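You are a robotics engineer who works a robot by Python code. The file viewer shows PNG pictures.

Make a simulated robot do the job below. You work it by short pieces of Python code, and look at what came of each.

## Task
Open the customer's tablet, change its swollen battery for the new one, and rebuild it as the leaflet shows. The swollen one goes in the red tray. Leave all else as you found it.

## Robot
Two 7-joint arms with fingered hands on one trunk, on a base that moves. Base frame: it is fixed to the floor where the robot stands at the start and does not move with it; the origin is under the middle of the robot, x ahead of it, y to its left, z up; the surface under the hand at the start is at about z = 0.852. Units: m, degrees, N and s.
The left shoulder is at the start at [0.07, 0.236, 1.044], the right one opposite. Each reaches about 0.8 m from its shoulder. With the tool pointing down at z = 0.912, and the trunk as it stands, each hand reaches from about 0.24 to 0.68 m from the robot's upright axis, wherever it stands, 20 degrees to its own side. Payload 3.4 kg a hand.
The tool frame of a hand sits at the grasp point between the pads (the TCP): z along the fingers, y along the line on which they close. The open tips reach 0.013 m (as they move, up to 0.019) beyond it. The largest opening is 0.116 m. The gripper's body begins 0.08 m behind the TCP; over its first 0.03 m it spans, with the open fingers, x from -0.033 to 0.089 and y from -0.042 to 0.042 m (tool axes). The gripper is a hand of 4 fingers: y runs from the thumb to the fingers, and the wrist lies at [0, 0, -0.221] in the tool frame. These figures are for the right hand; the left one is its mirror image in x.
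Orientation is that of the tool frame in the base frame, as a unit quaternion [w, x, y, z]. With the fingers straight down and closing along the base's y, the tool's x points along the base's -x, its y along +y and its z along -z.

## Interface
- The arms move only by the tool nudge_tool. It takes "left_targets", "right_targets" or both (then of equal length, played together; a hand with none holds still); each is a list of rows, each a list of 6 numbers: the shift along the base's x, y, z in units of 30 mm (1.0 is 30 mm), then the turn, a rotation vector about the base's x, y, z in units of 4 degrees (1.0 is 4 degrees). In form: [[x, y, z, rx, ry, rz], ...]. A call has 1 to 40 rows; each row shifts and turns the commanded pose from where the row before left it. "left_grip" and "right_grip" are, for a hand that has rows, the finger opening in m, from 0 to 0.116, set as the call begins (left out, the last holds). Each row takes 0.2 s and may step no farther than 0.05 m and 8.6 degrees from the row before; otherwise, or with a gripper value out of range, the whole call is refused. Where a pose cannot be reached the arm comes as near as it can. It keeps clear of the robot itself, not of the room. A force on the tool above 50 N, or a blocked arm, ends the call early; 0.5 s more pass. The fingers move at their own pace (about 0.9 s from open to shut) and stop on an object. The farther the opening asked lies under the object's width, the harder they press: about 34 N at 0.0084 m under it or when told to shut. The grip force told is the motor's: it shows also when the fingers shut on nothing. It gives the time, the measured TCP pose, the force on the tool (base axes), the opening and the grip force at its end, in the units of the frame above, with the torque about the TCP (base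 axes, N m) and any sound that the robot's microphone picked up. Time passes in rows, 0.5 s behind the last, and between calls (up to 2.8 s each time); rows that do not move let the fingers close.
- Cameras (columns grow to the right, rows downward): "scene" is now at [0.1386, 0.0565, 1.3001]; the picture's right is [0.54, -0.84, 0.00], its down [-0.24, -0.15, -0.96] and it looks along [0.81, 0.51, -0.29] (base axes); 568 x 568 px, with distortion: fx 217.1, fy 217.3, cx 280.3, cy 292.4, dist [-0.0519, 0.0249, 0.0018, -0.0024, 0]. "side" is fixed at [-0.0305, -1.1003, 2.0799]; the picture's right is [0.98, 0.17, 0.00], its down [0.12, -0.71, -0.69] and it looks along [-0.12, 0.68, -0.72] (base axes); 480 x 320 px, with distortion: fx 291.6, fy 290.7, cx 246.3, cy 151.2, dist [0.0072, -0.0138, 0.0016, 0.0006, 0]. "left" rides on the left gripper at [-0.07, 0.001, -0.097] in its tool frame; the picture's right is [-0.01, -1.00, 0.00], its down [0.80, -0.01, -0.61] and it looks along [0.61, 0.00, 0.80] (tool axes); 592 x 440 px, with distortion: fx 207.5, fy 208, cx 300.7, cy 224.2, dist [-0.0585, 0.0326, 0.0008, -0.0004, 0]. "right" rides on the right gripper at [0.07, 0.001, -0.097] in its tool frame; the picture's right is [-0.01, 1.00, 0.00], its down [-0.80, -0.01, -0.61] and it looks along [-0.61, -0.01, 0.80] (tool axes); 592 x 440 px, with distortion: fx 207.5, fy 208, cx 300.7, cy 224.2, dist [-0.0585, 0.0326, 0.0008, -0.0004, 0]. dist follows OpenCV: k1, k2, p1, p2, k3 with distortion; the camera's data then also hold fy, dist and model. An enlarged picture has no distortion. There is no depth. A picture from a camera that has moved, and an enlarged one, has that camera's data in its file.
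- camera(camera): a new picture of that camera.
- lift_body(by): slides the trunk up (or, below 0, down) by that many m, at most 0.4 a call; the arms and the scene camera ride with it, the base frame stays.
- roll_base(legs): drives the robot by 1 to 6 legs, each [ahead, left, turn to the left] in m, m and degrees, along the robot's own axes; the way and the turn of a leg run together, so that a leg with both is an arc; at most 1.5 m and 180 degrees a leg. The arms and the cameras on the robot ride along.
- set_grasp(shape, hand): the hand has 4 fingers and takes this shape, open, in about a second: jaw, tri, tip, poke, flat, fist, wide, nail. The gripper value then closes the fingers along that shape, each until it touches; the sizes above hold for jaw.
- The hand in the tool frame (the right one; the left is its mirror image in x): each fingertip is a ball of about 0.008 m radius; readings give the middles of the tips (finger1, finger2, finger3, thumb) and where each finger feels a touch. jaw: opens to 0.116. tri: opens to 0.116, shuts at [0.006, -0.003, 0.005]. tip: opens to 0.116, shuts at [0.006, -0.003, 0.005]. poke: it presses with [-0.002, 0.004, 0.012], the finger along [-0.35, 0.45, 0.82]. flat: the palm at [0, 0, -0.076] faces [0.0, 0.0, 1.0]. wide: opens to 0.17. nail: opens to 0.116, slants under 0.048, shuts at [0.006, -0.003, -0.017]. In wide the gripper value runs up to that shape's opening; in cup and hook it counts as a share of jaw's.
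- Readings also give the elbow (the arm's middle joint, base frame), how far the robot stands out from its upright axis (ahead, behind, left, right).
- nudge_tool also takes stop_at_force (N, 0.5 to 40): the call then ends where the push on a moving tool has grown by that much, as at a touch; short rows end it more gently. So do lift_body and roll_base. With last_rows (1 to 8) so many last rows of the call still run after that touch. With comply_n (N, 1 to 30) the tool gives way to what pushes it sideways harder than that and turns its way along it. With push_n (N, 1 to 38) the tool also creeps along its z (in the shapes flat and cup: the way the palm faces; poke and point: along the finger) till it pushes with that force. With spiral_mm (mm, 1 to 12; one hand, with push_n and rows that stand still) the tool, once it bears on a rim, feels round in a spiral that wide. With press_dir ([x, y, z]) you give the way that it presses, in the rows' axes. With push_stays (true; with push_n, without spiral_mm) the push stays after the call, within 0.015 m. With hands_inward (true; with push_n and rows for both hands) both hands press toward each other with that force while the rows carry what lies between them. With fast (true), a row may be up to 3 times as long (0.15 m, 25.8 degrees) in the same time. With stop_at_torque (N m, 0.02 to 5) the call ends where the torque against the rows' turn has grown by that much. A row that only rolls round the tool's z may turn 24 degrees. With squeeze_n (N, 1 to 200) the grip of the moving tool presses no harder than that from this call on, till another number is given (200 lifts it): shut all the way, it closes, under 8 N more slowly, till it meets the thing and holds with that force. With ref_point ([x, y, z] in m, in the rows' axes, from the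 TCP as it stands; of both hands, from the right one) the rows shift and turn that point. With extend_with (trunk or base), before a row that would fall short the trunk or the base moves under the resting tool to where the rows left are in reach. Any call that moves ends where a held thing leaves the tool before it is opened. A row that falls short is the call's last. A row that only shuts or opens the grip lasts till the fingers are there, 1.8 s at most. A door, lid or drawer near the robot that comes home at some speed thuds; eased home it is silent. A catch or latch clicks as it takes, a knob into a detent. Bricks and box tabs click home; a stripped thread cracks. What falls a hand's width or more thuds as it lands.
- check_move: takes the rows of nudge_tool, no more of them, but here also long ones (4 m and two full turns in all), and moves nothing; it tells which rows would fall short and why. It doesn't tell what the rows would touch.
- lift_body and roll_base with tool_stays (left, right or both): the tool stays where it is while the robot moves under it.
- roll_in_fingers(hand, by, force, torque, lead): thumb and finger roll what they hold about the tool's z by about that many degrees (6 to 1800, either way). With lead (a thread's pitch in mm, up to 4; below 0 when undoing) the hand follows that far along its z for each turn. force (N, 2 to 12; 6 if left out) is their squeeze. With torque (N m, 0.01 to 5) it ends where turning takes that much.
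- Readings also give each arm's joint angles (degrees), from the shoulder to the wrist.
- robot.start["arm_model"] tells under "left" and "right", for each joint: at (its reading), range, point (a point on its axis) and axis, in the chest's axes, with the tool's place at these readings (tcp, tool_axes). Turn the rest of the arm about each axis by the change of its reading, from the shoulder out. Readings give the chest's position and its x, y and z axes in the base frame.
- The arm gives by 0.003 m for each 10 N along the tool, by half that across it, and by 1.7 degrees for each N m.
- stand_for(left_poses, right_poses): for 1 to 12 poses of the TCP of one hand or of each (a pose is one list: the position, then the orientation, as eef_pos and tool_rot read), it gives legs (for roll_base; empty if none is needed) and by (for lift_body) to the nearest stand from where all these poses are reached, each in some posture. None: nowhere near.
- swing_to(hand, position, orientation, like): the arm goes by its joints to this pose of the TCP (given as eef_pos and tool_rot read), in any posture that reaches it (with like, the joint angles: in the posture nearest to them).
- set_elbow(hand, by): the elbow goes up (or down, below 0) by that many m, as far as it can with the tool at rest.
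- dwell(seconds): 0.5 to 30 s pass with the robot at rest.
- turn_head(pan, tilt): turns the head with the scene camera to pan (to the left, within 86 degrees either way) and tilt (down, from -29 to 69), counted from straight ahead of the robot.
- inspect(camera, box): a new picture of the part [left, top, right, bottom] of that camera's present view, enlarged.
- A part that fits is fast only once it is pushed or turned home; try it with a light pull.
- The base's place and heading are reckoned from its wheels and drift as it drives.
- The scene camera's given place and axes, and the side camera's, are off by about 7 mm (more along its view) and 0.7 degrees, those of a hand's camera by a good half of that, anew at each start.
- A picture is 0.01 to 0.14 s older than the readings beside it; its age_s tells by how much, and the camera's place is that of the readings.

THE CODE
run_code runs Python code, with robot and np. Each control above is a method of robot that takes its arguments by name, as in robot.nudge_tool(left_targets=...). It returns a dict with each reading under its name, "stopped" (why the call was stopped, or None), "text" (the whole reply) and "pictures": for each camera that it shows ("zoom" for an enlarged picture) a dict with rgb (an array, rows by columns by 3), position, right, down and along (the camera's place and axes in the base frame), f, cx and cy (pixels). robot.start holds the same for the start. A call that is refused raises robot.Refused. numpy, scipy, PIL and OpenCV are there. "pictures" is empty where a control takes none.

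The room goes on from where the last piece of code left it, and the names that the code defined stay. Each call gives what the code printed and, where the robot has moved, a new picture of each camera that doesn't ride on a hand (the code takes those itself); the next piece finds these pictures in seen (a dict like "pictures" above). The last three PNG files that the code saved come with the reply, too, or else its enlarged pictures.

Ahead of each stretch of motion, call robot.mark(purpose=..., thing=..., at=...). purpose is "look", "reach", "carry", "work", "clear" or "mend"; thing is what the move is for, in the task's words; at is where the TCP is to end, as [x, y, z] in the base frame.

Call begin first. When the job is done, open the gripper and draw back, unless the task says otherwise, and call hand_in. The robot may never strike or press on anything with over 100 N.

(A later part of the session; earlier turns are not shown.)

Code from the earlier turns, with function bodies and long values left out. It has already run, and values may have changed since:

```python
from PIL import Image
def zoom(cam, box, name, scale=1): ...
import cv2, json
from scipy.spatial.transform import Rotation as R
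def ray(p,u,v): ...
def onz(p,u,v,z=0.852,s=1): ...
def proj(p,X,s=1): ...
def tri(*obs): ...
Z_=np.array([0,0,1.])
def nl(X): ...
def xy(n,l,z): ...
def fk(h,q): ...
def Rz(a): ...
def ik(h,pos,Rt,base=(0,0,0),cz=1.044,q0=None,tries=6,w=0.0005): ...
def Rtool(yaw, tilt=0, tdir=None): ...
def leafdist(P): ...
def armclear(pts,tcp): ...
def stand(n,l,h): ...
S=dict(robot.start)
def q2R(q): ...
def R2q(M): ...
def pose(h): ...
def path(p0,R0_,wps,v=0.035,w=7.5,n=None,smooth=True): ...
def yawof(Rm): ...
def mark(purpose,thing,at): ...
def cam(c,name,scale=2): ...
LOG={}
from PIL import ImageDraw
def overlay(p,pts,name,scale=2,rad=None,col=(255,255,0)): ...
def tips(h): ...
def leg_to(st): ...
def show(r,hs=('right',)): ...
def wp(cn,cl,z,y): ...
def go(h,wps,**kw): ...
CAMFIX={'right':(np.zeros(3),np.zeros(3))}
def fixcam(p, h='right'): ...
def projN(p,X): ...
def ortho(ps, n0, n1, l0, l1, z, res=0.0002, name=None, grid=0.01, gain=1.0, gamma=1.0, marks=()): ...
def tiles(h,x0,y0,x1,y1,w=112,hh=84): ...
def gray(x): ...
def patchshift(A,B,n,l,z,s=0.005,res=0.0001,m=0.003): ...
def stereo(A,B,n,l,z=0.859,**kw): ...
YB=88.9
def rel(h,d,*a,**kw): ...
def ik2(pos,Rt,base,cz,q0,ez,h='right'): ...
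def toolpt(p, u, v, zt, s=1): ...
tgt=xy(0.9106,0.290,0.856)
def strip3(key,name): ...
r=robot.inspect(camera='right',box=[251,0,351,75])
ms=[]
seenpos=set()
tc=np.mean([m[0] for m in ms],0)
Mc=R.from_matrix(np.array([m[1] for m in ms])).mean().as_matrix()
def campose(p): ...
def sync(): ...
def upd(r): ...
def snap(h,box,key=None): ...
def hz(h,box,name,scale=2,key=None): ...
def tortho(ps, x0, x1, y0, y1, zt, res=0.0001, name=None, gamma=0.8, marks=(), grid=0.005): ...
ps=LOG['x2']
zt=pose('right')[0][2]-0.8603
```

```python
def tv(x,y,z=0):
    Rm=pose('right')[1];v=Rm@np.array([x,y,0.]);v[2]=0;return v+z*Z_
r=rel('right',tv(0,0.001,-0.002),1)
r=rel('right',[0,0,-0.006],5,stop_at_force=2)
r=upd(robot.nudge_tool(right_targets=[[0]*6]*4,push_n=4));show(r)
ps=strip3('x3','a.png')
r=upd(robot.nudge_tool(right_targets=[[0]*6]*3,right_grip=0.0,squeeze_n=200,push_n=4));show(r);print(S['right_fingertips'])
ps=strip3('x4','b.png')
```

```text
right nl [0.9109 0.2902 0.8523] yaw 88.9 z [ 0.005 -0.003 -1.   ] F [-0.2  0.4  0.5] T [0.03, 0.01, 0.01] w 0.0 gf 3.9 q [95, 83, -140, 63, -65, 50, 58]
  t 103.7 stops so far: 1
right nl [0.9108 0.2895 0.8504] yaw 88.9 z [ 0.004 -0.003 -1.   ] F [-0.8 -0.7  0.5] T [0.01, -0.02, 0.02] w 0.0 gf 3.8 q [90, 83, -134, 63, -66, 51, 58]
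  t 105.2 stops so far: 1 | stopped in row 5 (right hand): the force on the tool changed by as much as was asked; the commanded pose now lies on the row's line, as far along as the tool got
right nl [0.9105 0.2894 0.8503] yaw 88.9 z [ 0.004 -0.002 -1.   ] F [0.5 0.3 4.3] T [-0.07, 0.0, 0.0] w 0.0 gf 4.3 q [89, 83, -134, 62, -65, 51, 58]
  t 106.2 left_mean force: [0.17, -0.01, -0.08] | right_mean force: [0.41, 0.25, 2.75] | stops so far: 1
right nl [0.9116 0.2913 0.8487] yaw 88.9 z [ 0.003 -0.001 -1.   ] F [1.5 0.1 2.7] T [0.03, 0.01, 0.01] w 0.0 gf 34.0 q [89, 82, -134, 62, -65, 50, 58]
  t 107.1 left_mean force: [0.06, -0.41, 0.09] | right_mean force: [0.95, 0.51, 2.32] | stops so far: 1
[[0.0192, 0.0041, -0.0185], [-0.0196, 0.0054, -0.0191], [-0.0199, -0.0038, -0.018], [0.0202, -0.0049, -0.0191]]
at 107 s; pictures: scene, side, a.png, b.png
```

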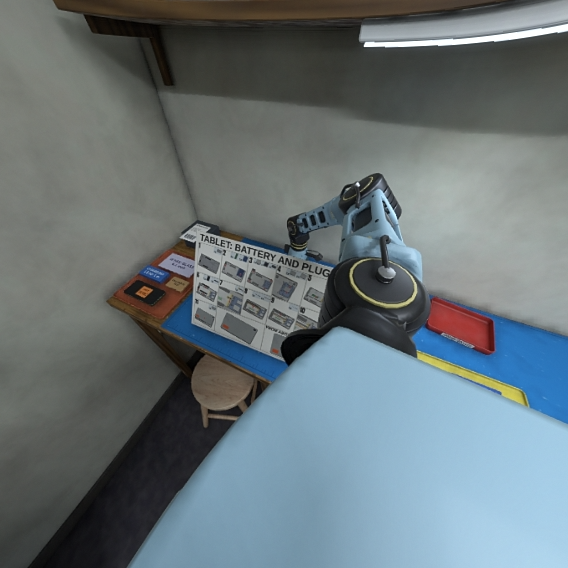

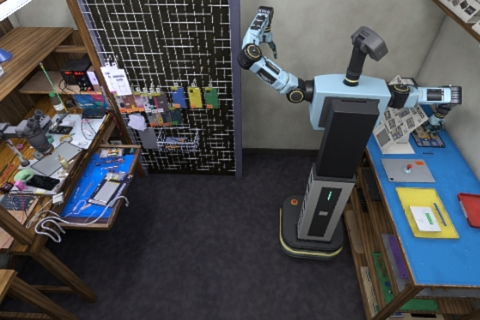

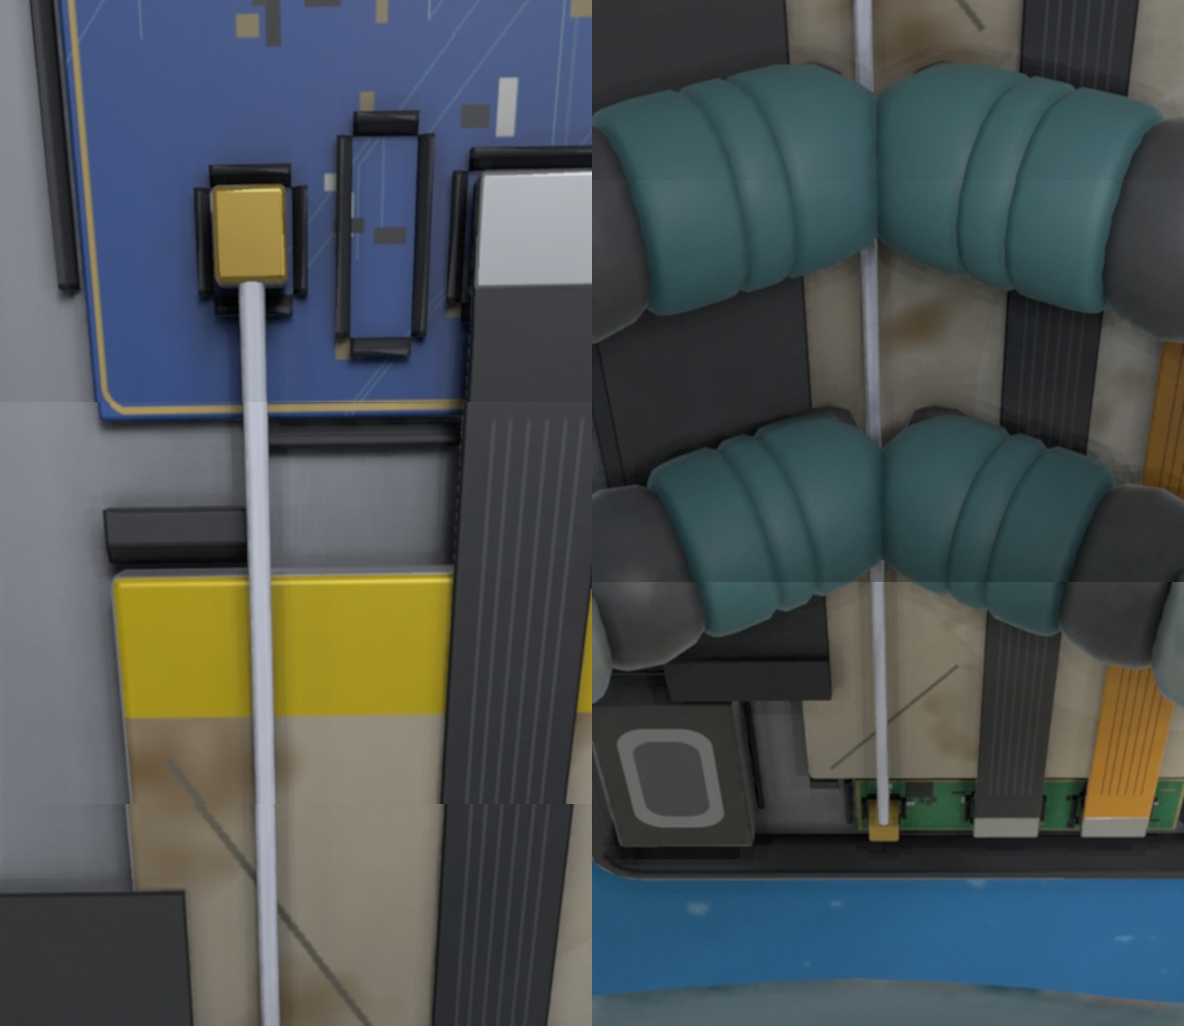

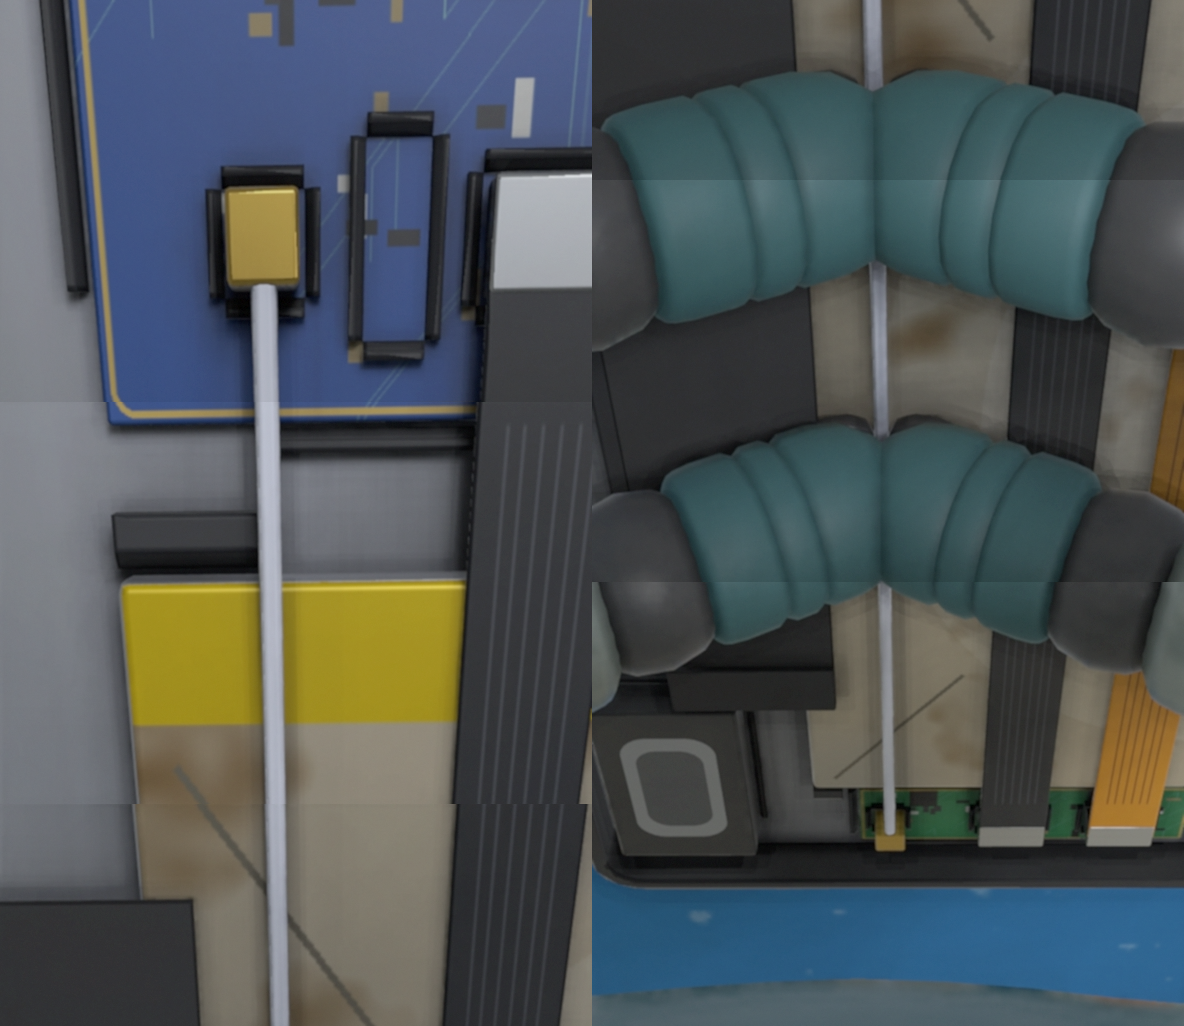

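```python
CX_HOME=pose('right')
mark('work','the coax',CX_HOME[0]+0.01*Z_)
r=rel('right',[0,0,0.009],6,hold=1);print(S['right_fingertips'])
ps=strip3('x5','a.png')
```

```text
right nl [0.9118 0.2897 0.8556] yaw 88.9 z [ 0.005 -0.002 -1.   ] F [-0.5 -0.3  0.5] T [0.05, -0.02, 0.02] w 0.0 gf 34.1 q [89, 85, -131, 64, -69, 53, 59]
  t 108.6 heard: pop | stops so far: 1
[[0.0198, 0.0052, -0.0177], [-0.0196, 0.0054, -0.0191], [-0.0199, -0.0038, -0.018], [0.0202, -0.0049, -0.0191]]
at 109 s; pictures: scene, side, a.png
```

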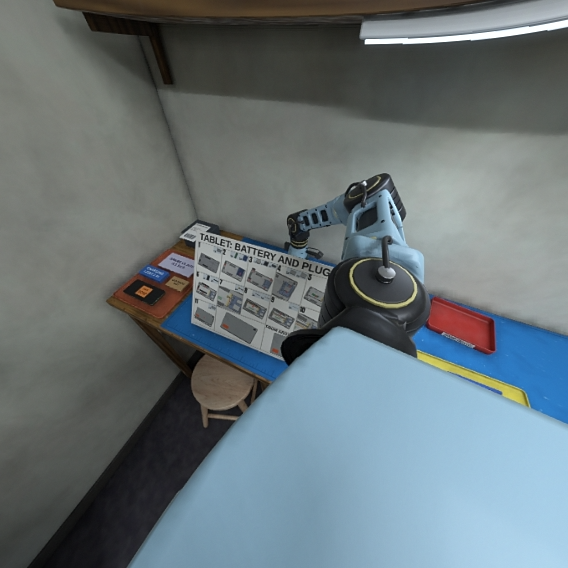

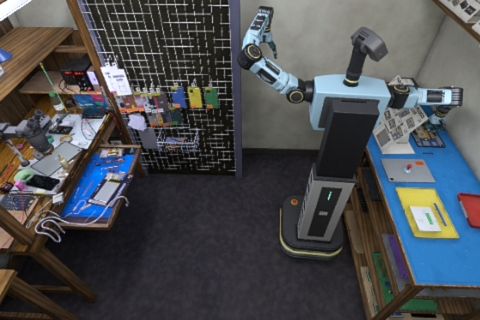

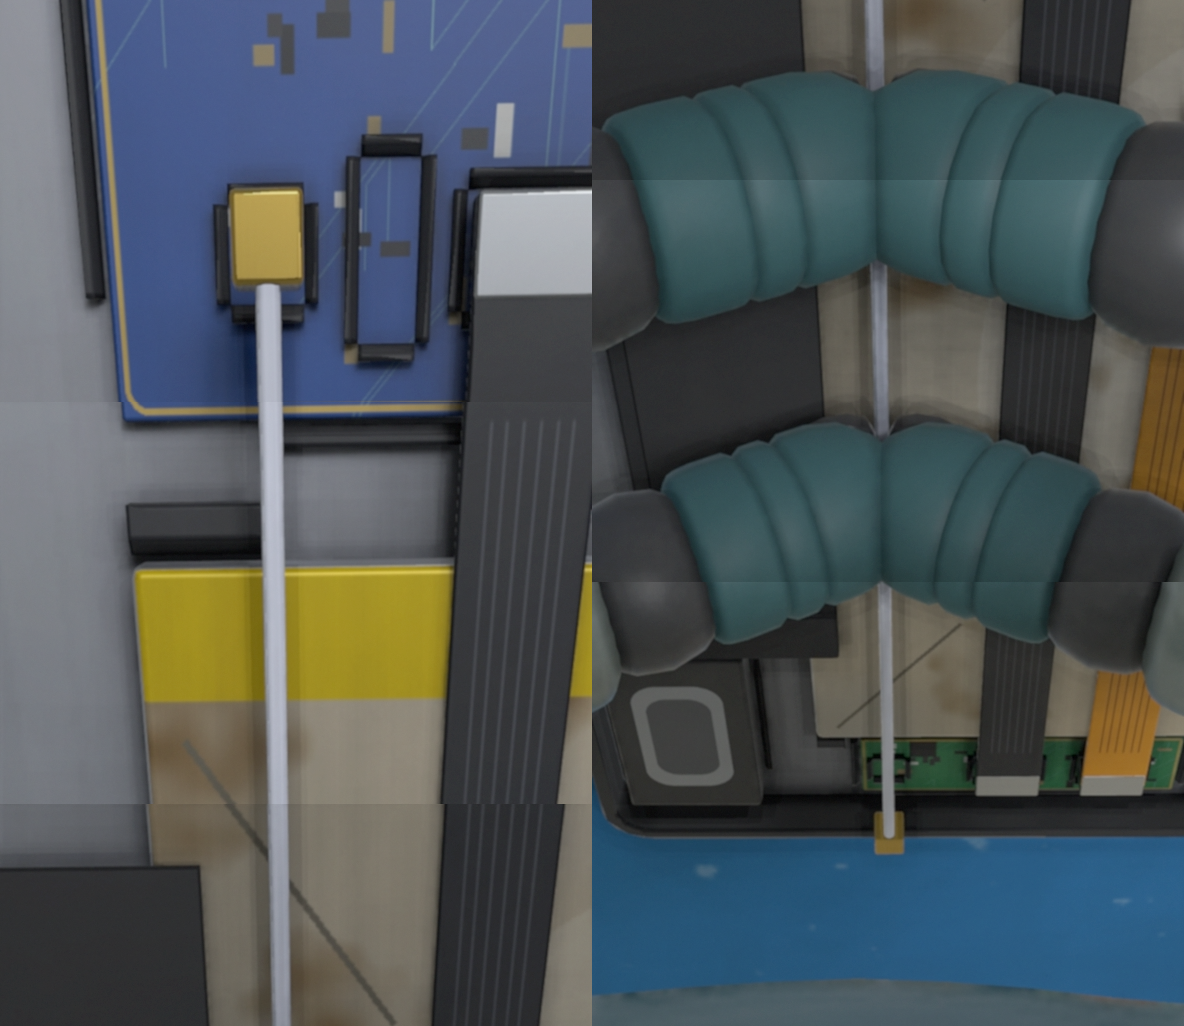

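```python
def show(r,hs=('right',)):
    for h in hs:
        p,Rm=pose(h)
        print(h,'nl',nl(p).round(4),'yaw %.1f'%yawof(Rm),'z',nl(Rm[:,2]).round(3),'F',nl(np.array(S[h+'_force'])).round(1),'T',S[h+'_wrist_torque'],'w',S[h+'_gripper_width'],'gf',S[h+'_grasp_force'],'q',[int(x) for x in S[h+'_joint angles']],'elb %.2f'%leafdist(np.array(S[h+'_elbow'])))
    ex=[l.replace('; the commanded pose now lies on the row\'s line, as far along as the tool got','') for l in r['text'].split('\n') if ('right_touch' in l or 'right_mean' in l) or not any(l.startswith(k) for k in('left_','right_','trunk travel','robot x','stands out','chest ','head pan','t:','right joints allow','left joints allow','stops so far'))]
    print('  t',S['t'],' | '.join(ex))
def carry(n,l,z,up=0.016,v=0.018,yaw=None,**kw):
    p,Rm=pose('right');R1=Rm if yaw is None else Rtool(yaw);t=xy(n,l,z);top=max(p[2],z)+up
    d=t-p;d[2]=0;d=d/max(np.linalg.norm(d),1e-6)*min(0.015,np.linalg.norm(d)/3)
    a=p+d*0.3;a[2]=top;b=t-d;b[2]=top
    return go('right',[(a,Rm),(b,R1),(t,R1)],v=v,**kw)
mark('carry','the coax',xy(0.945,0.02,0.8435))
r=carry(0.945,0.02,0.85)
r=rel('right',[0,0,-0.011],7,stop_at_force=1.5)
ps=strip3('x6','a.png')
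```

```text
right nl [0.9441 0.0188 0.8508] yaw 88.9 z [-0.001 -0.002 -1.   ] F [ 0.5 -0.9  0.6] T [0.0, -0.02, -0.01] w 0.0 gf 33.9 q [89, 121, -131, 70, -73, 51, 30] elb 0.21
  t 112.9 
right nl [0.9438 0.0216 0.8448] yaw 88.8 z [ 0.001  0.001 -1.   ] F [ 1.1 -0.5  0.3] T [-0.03, 0.0, -0.01] w 0.0 gf 33.7 q [90, 120, -133, 69, -72, 50, 30] elb 0.21
  t 114.8 stopped in row 7 (right hand): the force on the tool changed by as much as was asked
at 115 s; pictures: scene, side, a.png
```

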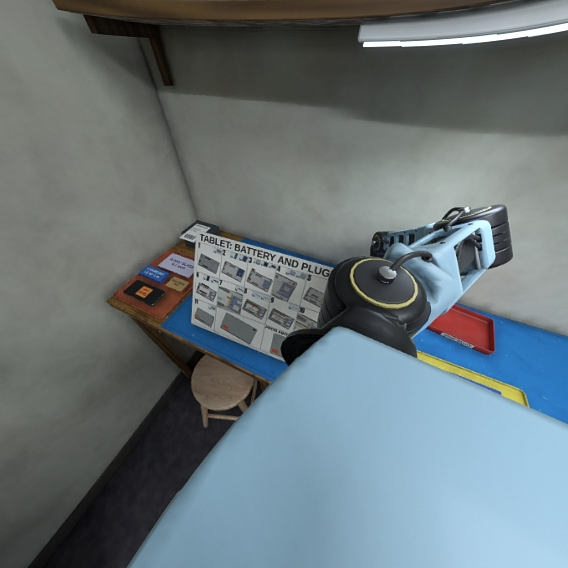

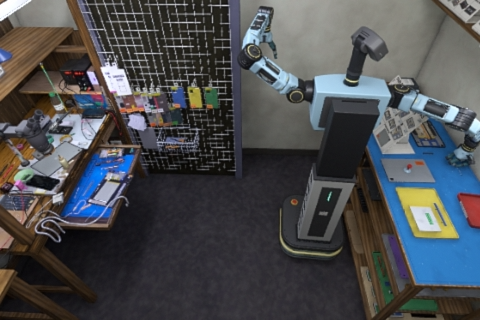

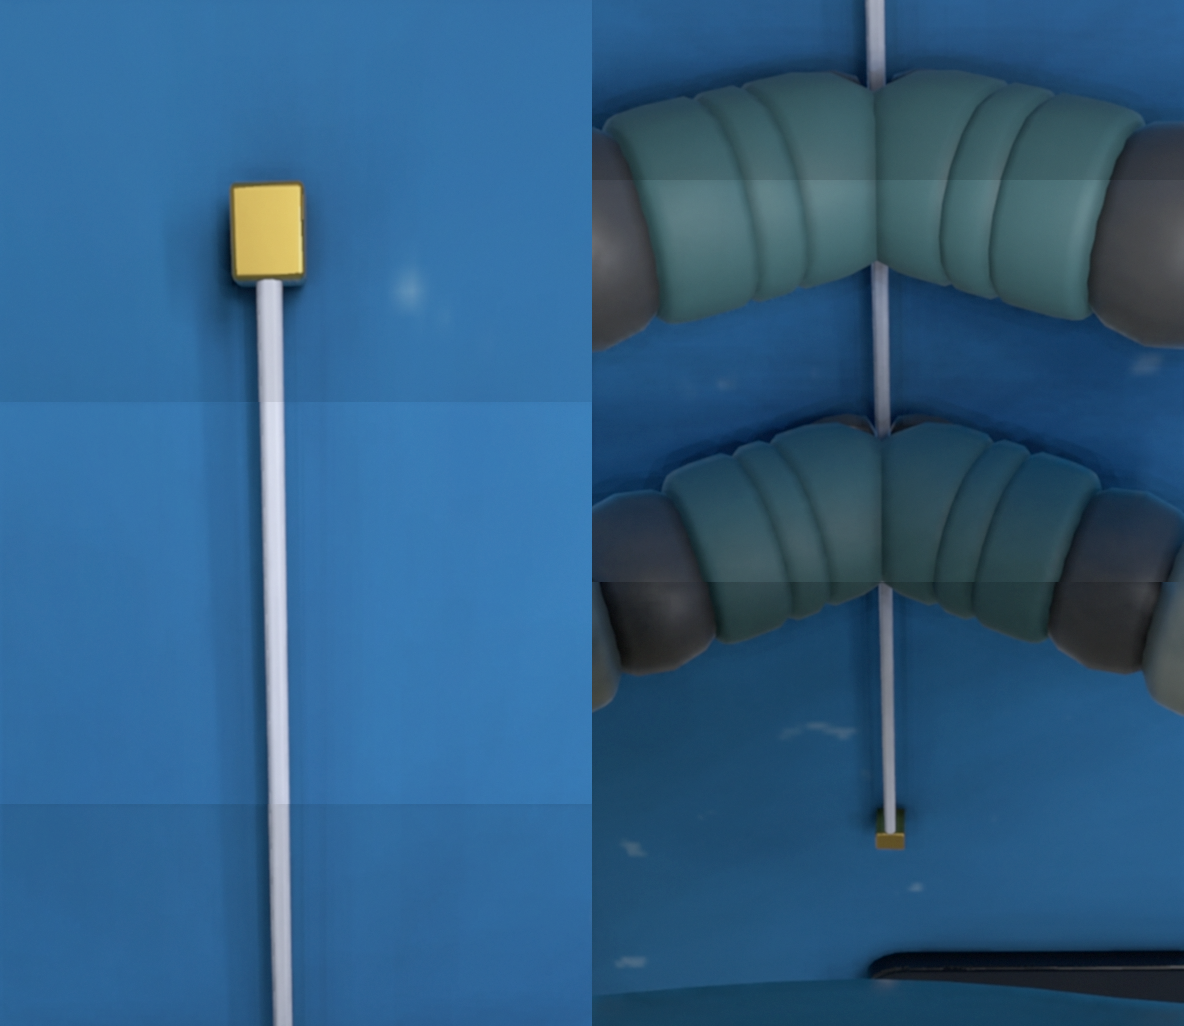

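```python
CX_PARK=pose('right')
def release(thing,grip=0.004,up=0.012):
    p=pose('right')[0];mark('clear',thing,p+up*Z_)
    r=rel('right',[0,0,0.0008],1,grip=grip,hold=1)
    for k in range(2):
        dz=p[2]+up-pose('right')[0][2]
        if dz>0.004: r=rel('right',[0,0,dz],2)
release('the coax')
LOG['x7']=strip3('x7','a.png')
mark('reach','the black flex',xy(0.8939,0.290,0.85))
r=carry(0.8939,0.290,0.856,up=0.012,v=0.03,yaw=YB,grip=0.003,hold=1);print(S['right_fingertips'])
ps=strip3('f1','b.png')
```

```text
right nl [0.9443 0.0197 0.8453] yaw 88.8 z [ 0.001 -0.    -1.   ] F [ 0.3 -0.2  0.2] T [-0.01, -0.02, -0.03] w 0.0035 gf 0.1 q [90, 120, -132, 69, -72, 50, 30] elb 0.21
  t 115.8 
right nl [0.9442 0.0214 0.8578] yaw 88.9 z [ 0.001 -0.002 -1.   ] F [ 0.1  0.2 -1. ] T [0.0, 0.0, 0.02] w 0.0035 gf 0.1 q [87, 121, -129, 71, -73, 51, 31] elb 0.22
  t 116.6 
right nl [0.8934 0.2898 0.8551] yaw 88.8 z [ 0.    -0.001 -1.   ] F [ 0.   0.8 -0.7] T [-0.02, 0.04, 0.01] w 0.0037 gf 0.0 q [76, 88, -115, 70, -75, 53, 64] elb 0.14
  t 119.5 
[[0.019, 0.0102, -0.0171], [-0.0194, 0.0095, -0.0171], [-0.019, -0.01, -0.0172], [0.0192, -0.0096, -0.0186]]
at 119 s; pictures: scene, side, a.png, b.png
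```

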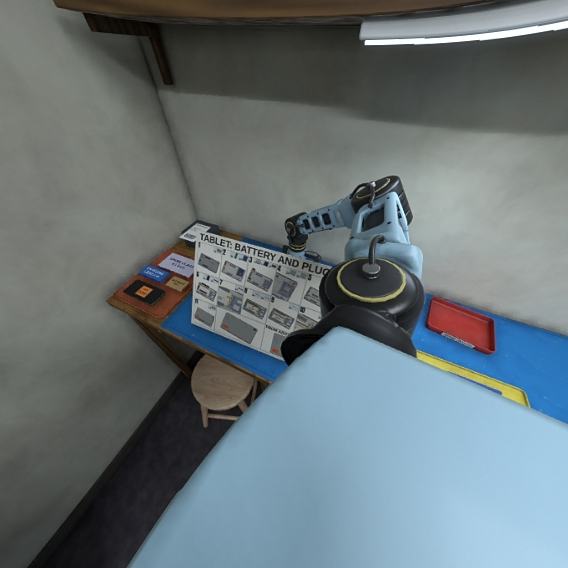

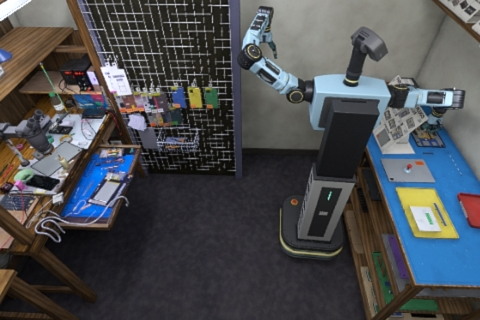

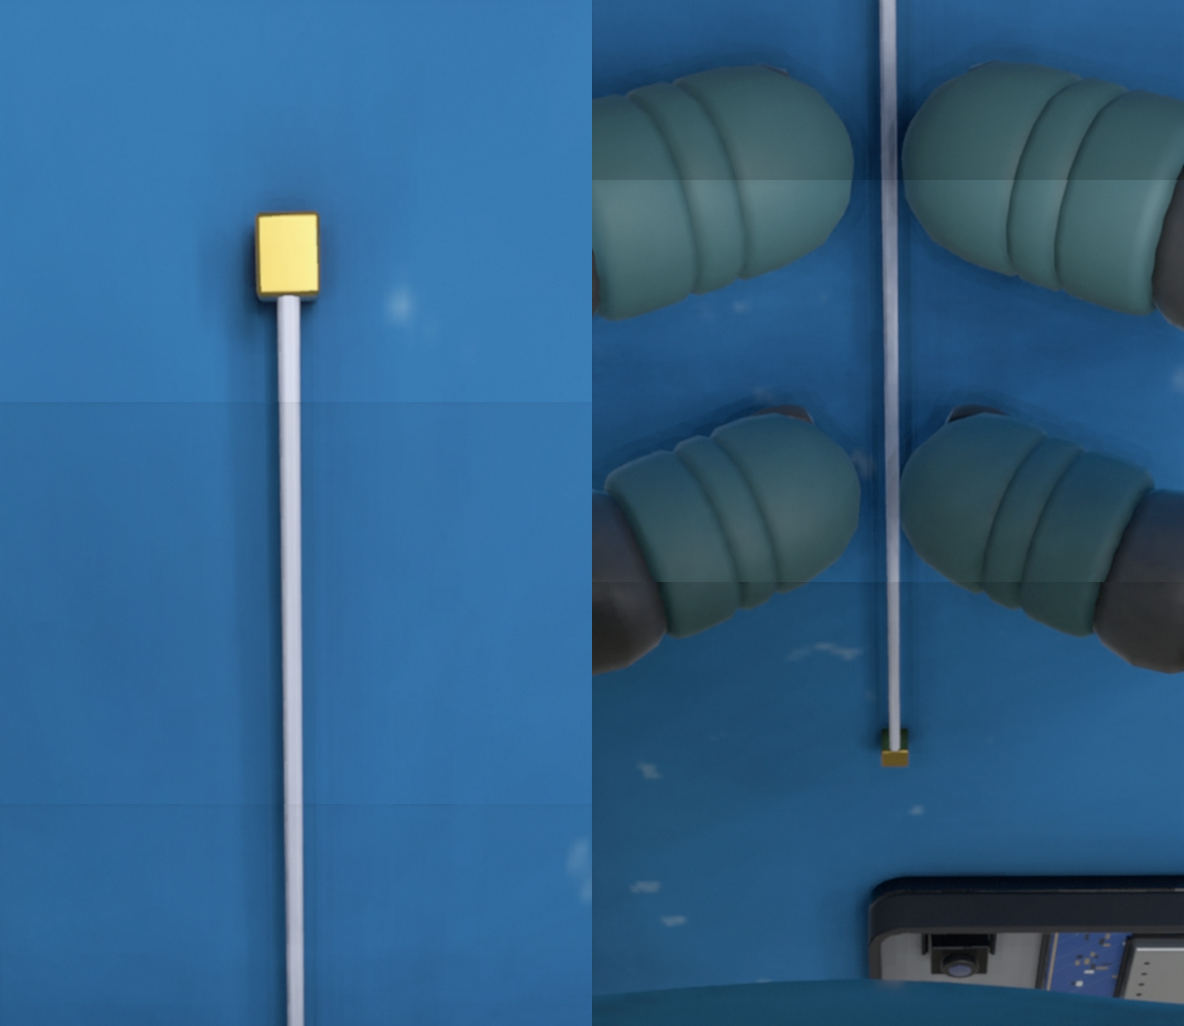

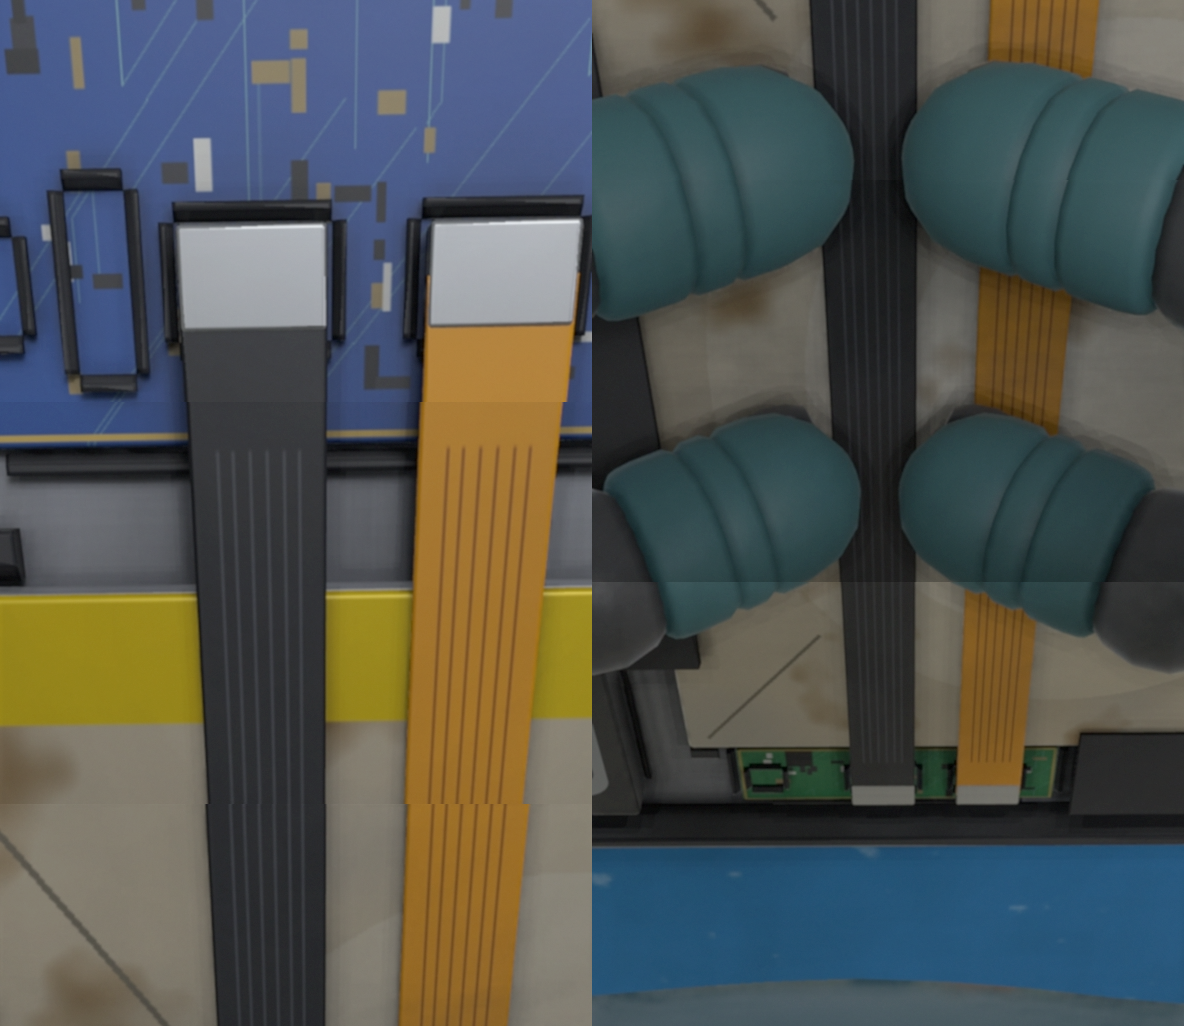

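```python
def pinch(thing,dx=0,dy=0,drop=0.008,sq=25,push=4,key=None):
    r=rel('right',tv(dx,dy,-drop),max(4,int(drop/0.0014)),stop_at_force=2)
    if not r['stopped']: print('no touch yet')
    r=upd(robot.nudge_tool(right_targets=[[0]*6]*3,push_n=push));show(r)
    r=upd(robot.nudge_tool(right_targets=[[0]*6]*3,right_grip=0.0,squeeze_n=sq,push_n=push));show(r);print(S['right_fingertips'])
pinch('the black flex',0,-0.0006,0.008,sq=22)
ps=strip3('f2','a.png');FB_HOME=pose('right')
mark('work','the black flex',FB_HOME[0]+0.01*Z_)
r=rel('right',[0,0,0.009],6,hold=1);print(S['right_fingertips'])
ps=strip3('f3','b.png')
```

```text
right nl [0.8945 0.2889 0.8508] yaw 88.9 z [ 0.002  0.    -1.   ] F [-0.1 -0.1  0.4] T [-0.03, 0.0, -0.02] w 0.0037 gf 0.1 q [75, 87, -115, 69, -74, 52, 64] elb 0.14
  t 121.1 stopped in row 5 (right hand): the force on the tool changed by as much as was asked
right nl [0.8939 0.2887 0.85  ] yaw 88.9 z [ 0.001 -0.    -1.   ] F [0.5 2.  4.4] T [0.05, 0.02, -0.04] w 0.0036 gf 0.1 q [75, 86, -115, 68, -74, 52, 64] elb 0.14
  t 122.3 right_mean force: [0.32, 0.11, 3.13] | right_touch: [[0.0182, 0.0058, -0.0086], [-0.0189, 0.0064, -0.0085], [-0.0185, -0.0061, -0.0092], -]
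right nl [0.894  0.2886 0.8489] yaw 88.9 z [ 0.002 -0.002 -1.   ] F [-0.9  0.5  2.3] T [-0.11, -0.02, 0.03] w 0.0 gf 22.3 q [75, 86, -116, 68, -74, 52, 64] elb 0.14
  t 123.2 right_mean force: [-0.08, 0.36, 3.88] | heard: pop
[[0.0188, 0.0048, -0.0178], [-0.0182, 0.0047, -0.0186], [-0.0193, -0.0051, -0.0182], [0.0189, -0.0052, -0.018]]
right nl [0.8934 0.2883 0.8579] yaw 88.9 z [-0.001 -0.002 -1.   ] F [-0.  -0.3 -0.5] T [0.02, 0.0, 0.02] w 0.0 gf 21.8 q [76, 88, -114, 70, -75, 54, 64] elb 0.14
  t 124.8 
[[0.0188, 0.0048, -0.0178], [-0.0182, 0.0047, -0.0186], [-0.0193, -0.0051, -0.0182], [0.0196, -0.0055, -0.0187]]
at 125 s; pictures: scene, side, a.png, b.png
```

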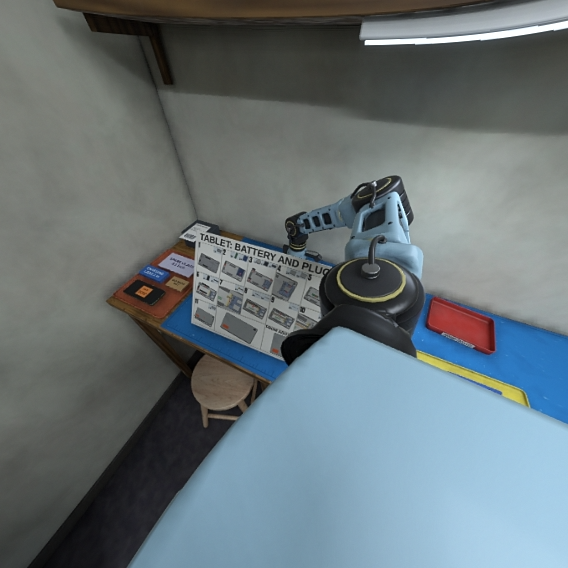

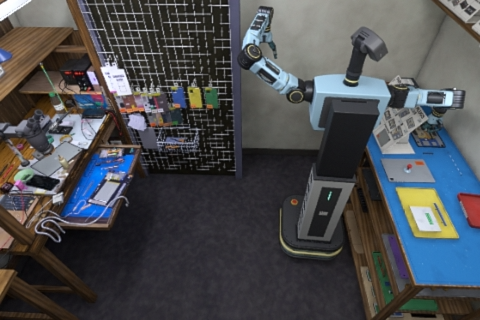

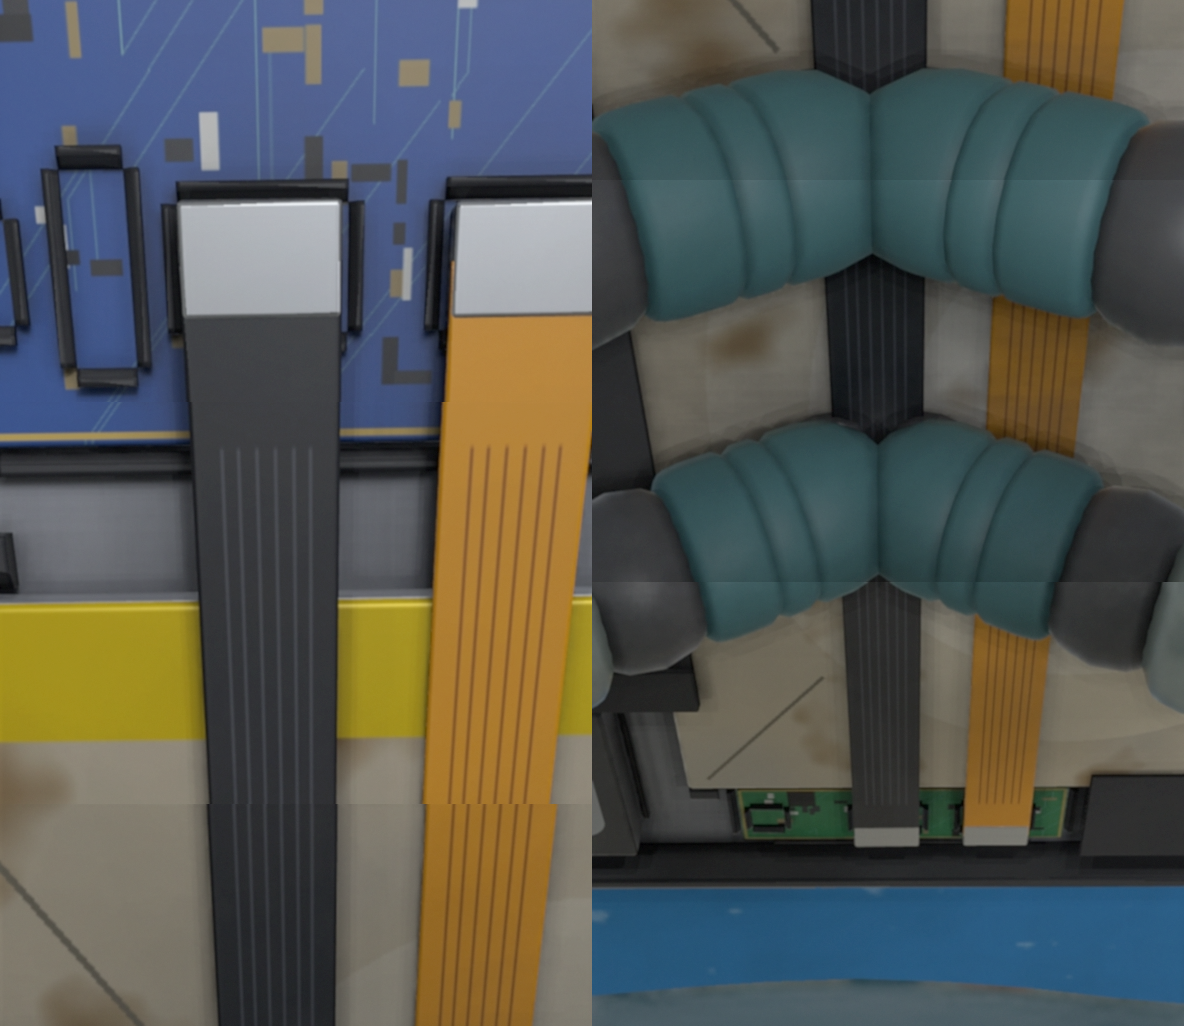

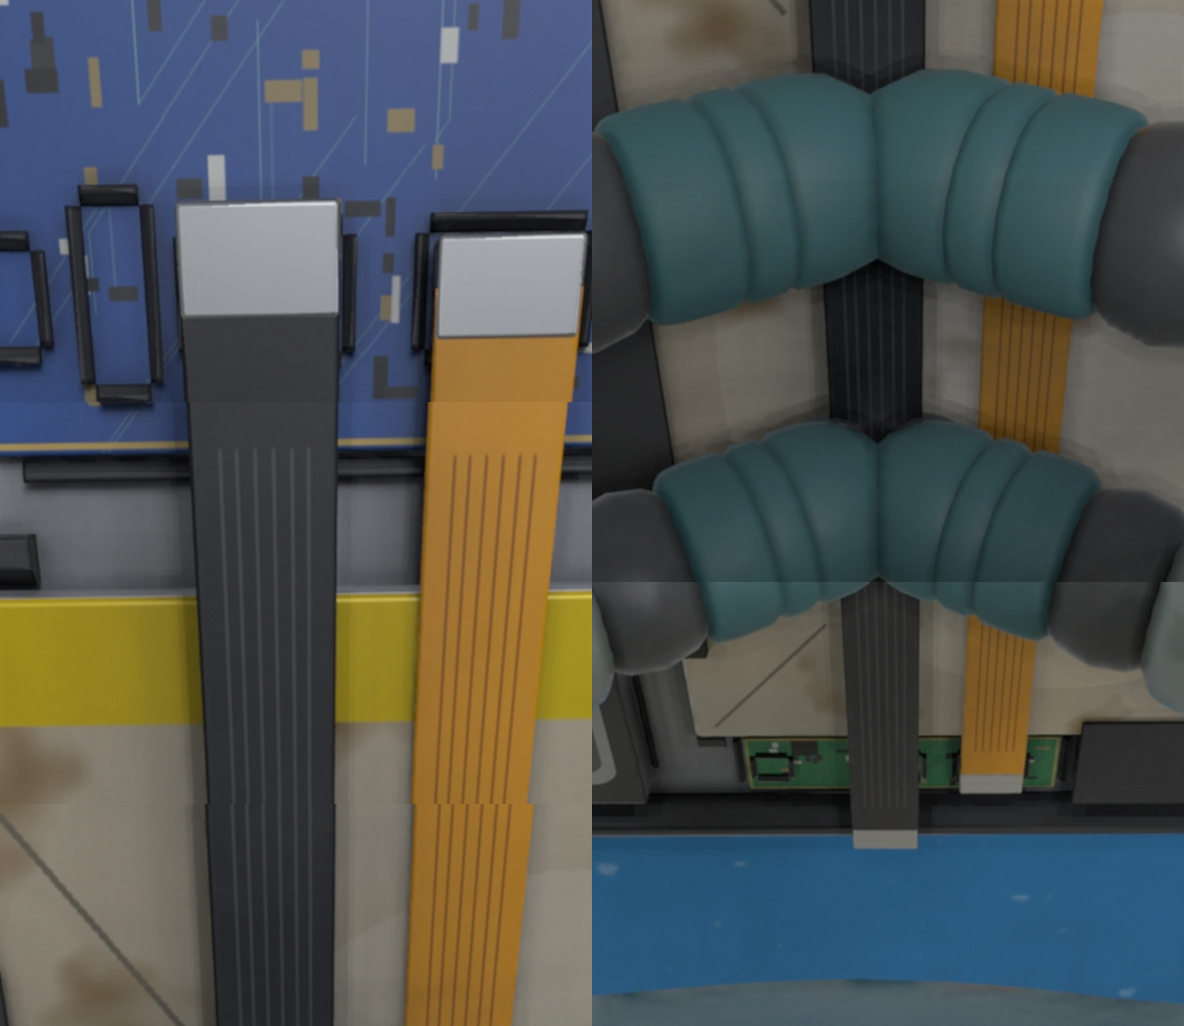

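```python
mark('carry','the black flex',xy(0.912,0.02,0.8445))
r=carry(0.912,0.02,0.85)
r=rel('right',[0,0,-0.011],7,stop_at_force=1.5);FB_PARK=pose('right')
assert r['stopped']
release('the black flex',0.005)
ps=strip3('f4','a.png')
mark('reach','the orange flex',xy(0.8792,0.289,0.85))
r=carry(0.8792,0.289,0.856,up=0.012,v=0.03,yaw=YB,grip=0.002,hold=1);print(S['right_fingertips'])
ps=strip3('g1','b.png')
```

```text
right nl [0.9126 0.0211 0.8494] yaw 88.9 z [-0.    -0.001 -1.   ] F [ 0.7  0.1 -0.5] T [0.03, 0.01, 0.01] w 0.0 gf 22.0 q [80, 123, -128, 81, -73, 45, 36] elb 0.23
  t 129.6 
right nl [0.9118 0.0221 0.8443] yaw 88.9 z [ 0.001  0.001 -1.   ] F [-0.8  0.3 -0.4] T [-0.02, 0.01, 0.02] w 0.0 gf 21.6 q [80, 123, -129, 80, -73, 45, 36] elb 0.23
  t 131.2 stopped in row 5 (right hand): the force on the tool changed by as much as was asked
right nl [0.9127 0.0201 0.8442] yaw 88.9 z [ 0.003 -0.001 -1.   ] F [0.5 0.4 1.5] T [0.01, 0.01, 0.01] w 0.0054 gf 0.0 q [80, 123, -129, 80, -73, 45, 36] elb 0.23
  t 132.4 right_touch: [[0.0177, 0.009, -0.0097], [-0.021, 0.01, -0.01], -, -]
right nl [0.9133 0.0222 0.8573] yaw 88.8 z [ 0.002  0.    -1.   ] F [-0.7 -0.1  1. ] T [-0.04, -0.04, 0.0] w 0.0047 gf 0.2 q [78, 124, -126, 82, -73, 46, 36] elb 0.24
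  t 133.4 right_touch: [[0.0157, 0.01, -0.0083], [-0.0161, 0.0097, -0.0087], -, -]
right nl [0.8785 0.2873 0.8561] yaw 88.8 z [-0.003  0.005 -1.   ] F [ 0.2 -0.2 -0.1] T [0.03, 0.0, -0.01] w 0.0 gf 22.4 q [70, 90, -107, 75, -78, 53, 68] elb 0.14
  t 136.4 
[[0.019, 0.0049, -0.0181], [-0.0192, 0.0054, -0.0182], [-0.0182, -0.0051, -0.0179], [0.0186, -0.0049, -0.0181]]
at 136 s; pictures: scene, side, a.png, b.png
```

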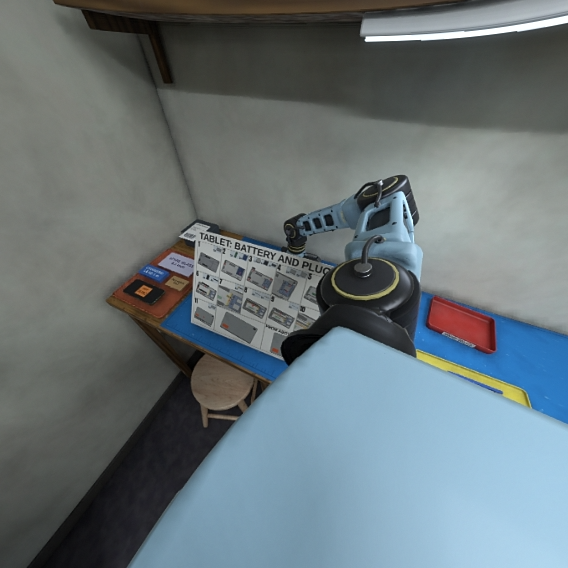

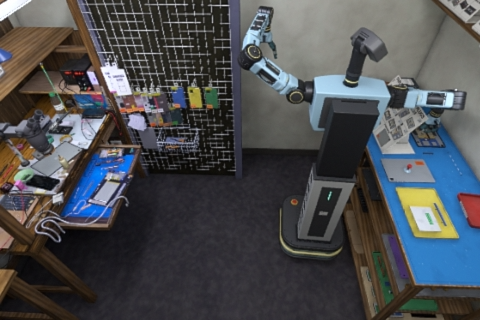

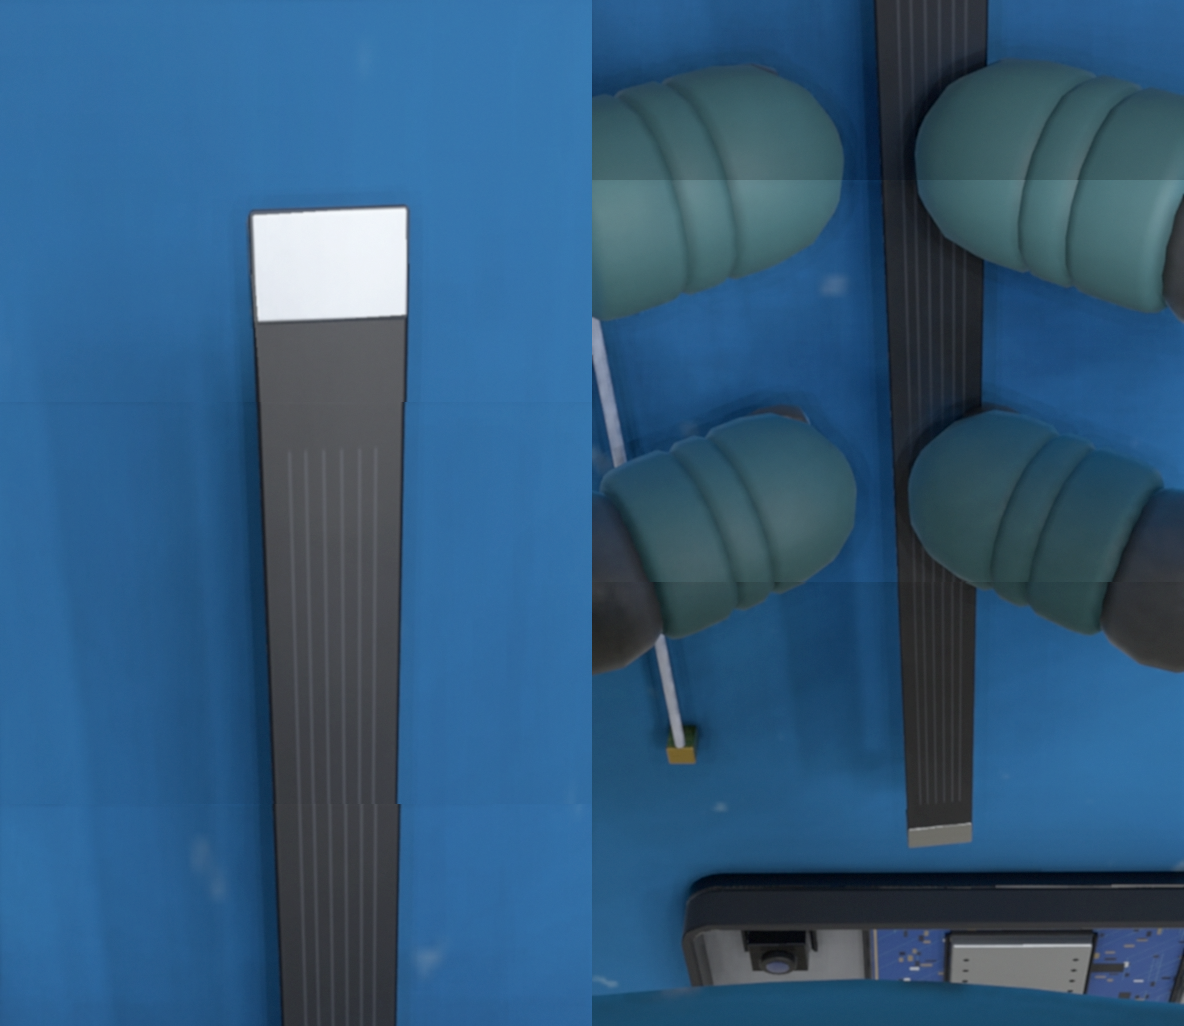

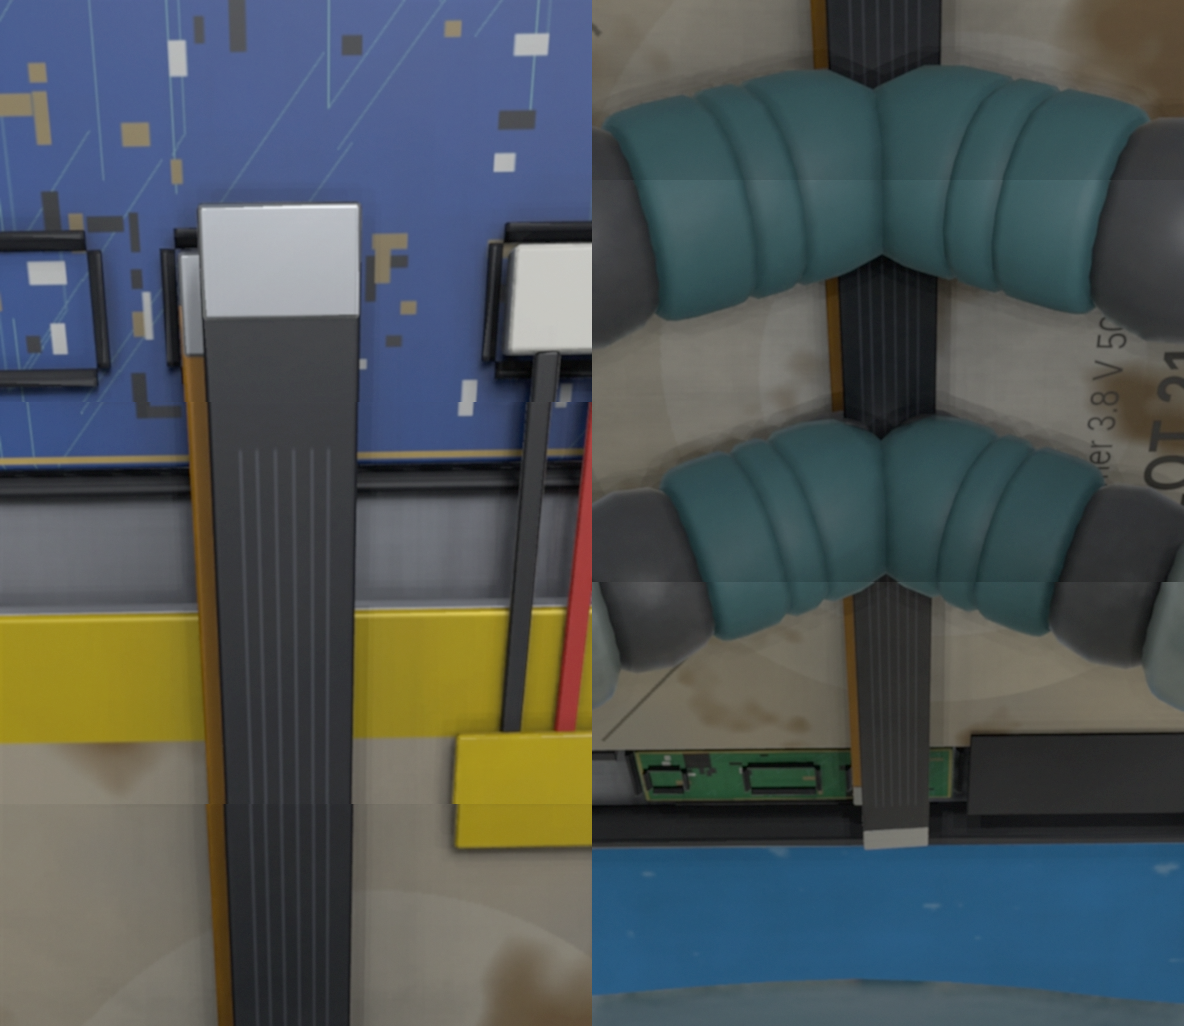

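```python
mark('mend','the black flex',xy(0.912,0.02,0.8445))
r=carry(0.912,0.02,0.85,up=0.012,v=0.022)
r=rel('right',[0,0,-0.011],7,stop_at_force=1.5);FB_PARK=pose('right')
r=upd(robot.nudge_tool(right_targets=[[0]*6]*3,push_n=4));show(r)
r=upd(robot.nudge_tool(right_targets=[[0]*6]*3,push_n=4,right_grip=0.01));show(r)
ps=strip3('f5','a.png')
```

```text
right nl [0.913  0.0203 0.8481] yaw 88.8 z [-0.003 -0.    -1.   ] F [ 0.1 -0.4 -0.3] T [0.02, -0.01, 0.01] w 0.0 gf 21.4 q [74, 120, -128, 80, -66, 41, 33] elb 0.23
  t 139.9 
right nl [0.9117 0.0219 0.8453] yaw 88.9 z [-0.002 -0.002 -1.   ] F [-0.   0.3  0.3] T [0.01, 0.02, 0.0] w 0.0 gf 22.0 q [74, 119, -129, 80, -65, 40, 34] elb 0.23
  t 141.4 stopped in row 5 (right hand): the force on the tool changed by as much as was asked
right nl [0.913  0.0206 0.8446] yaw 88.8 z [-0.  0. -1.] F [-0.8 -0.1  4.9] T [0.02, 0.0, 0.0] w 0.0 gf 21.0 q [74, 119, -129, 79, -65, 40, 33] elb 0.23
  t 142.5 right_mean force: [-0.36, -0.34, 2.69]
right nl [0.9124 0.0219 0.8442] yaw 88.8 z [-0.002  0.    -1.   ] F [ 0.1 -0.1  1.4] T [0.01, -0.01, 0.04] w 0.01 gf 0.2 q [74, 119, -130, 79, -65, 40, 33] elb 0.23
  t 143.8 right_mean force: [0.7, -0.16, 1.66] | right_touch: [-, [-0.0191, 0.0091, -0.0098], [-0.0193, -0.0101, -0.0089], -]
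at 144 s; pictures: scene, side, a.png
```

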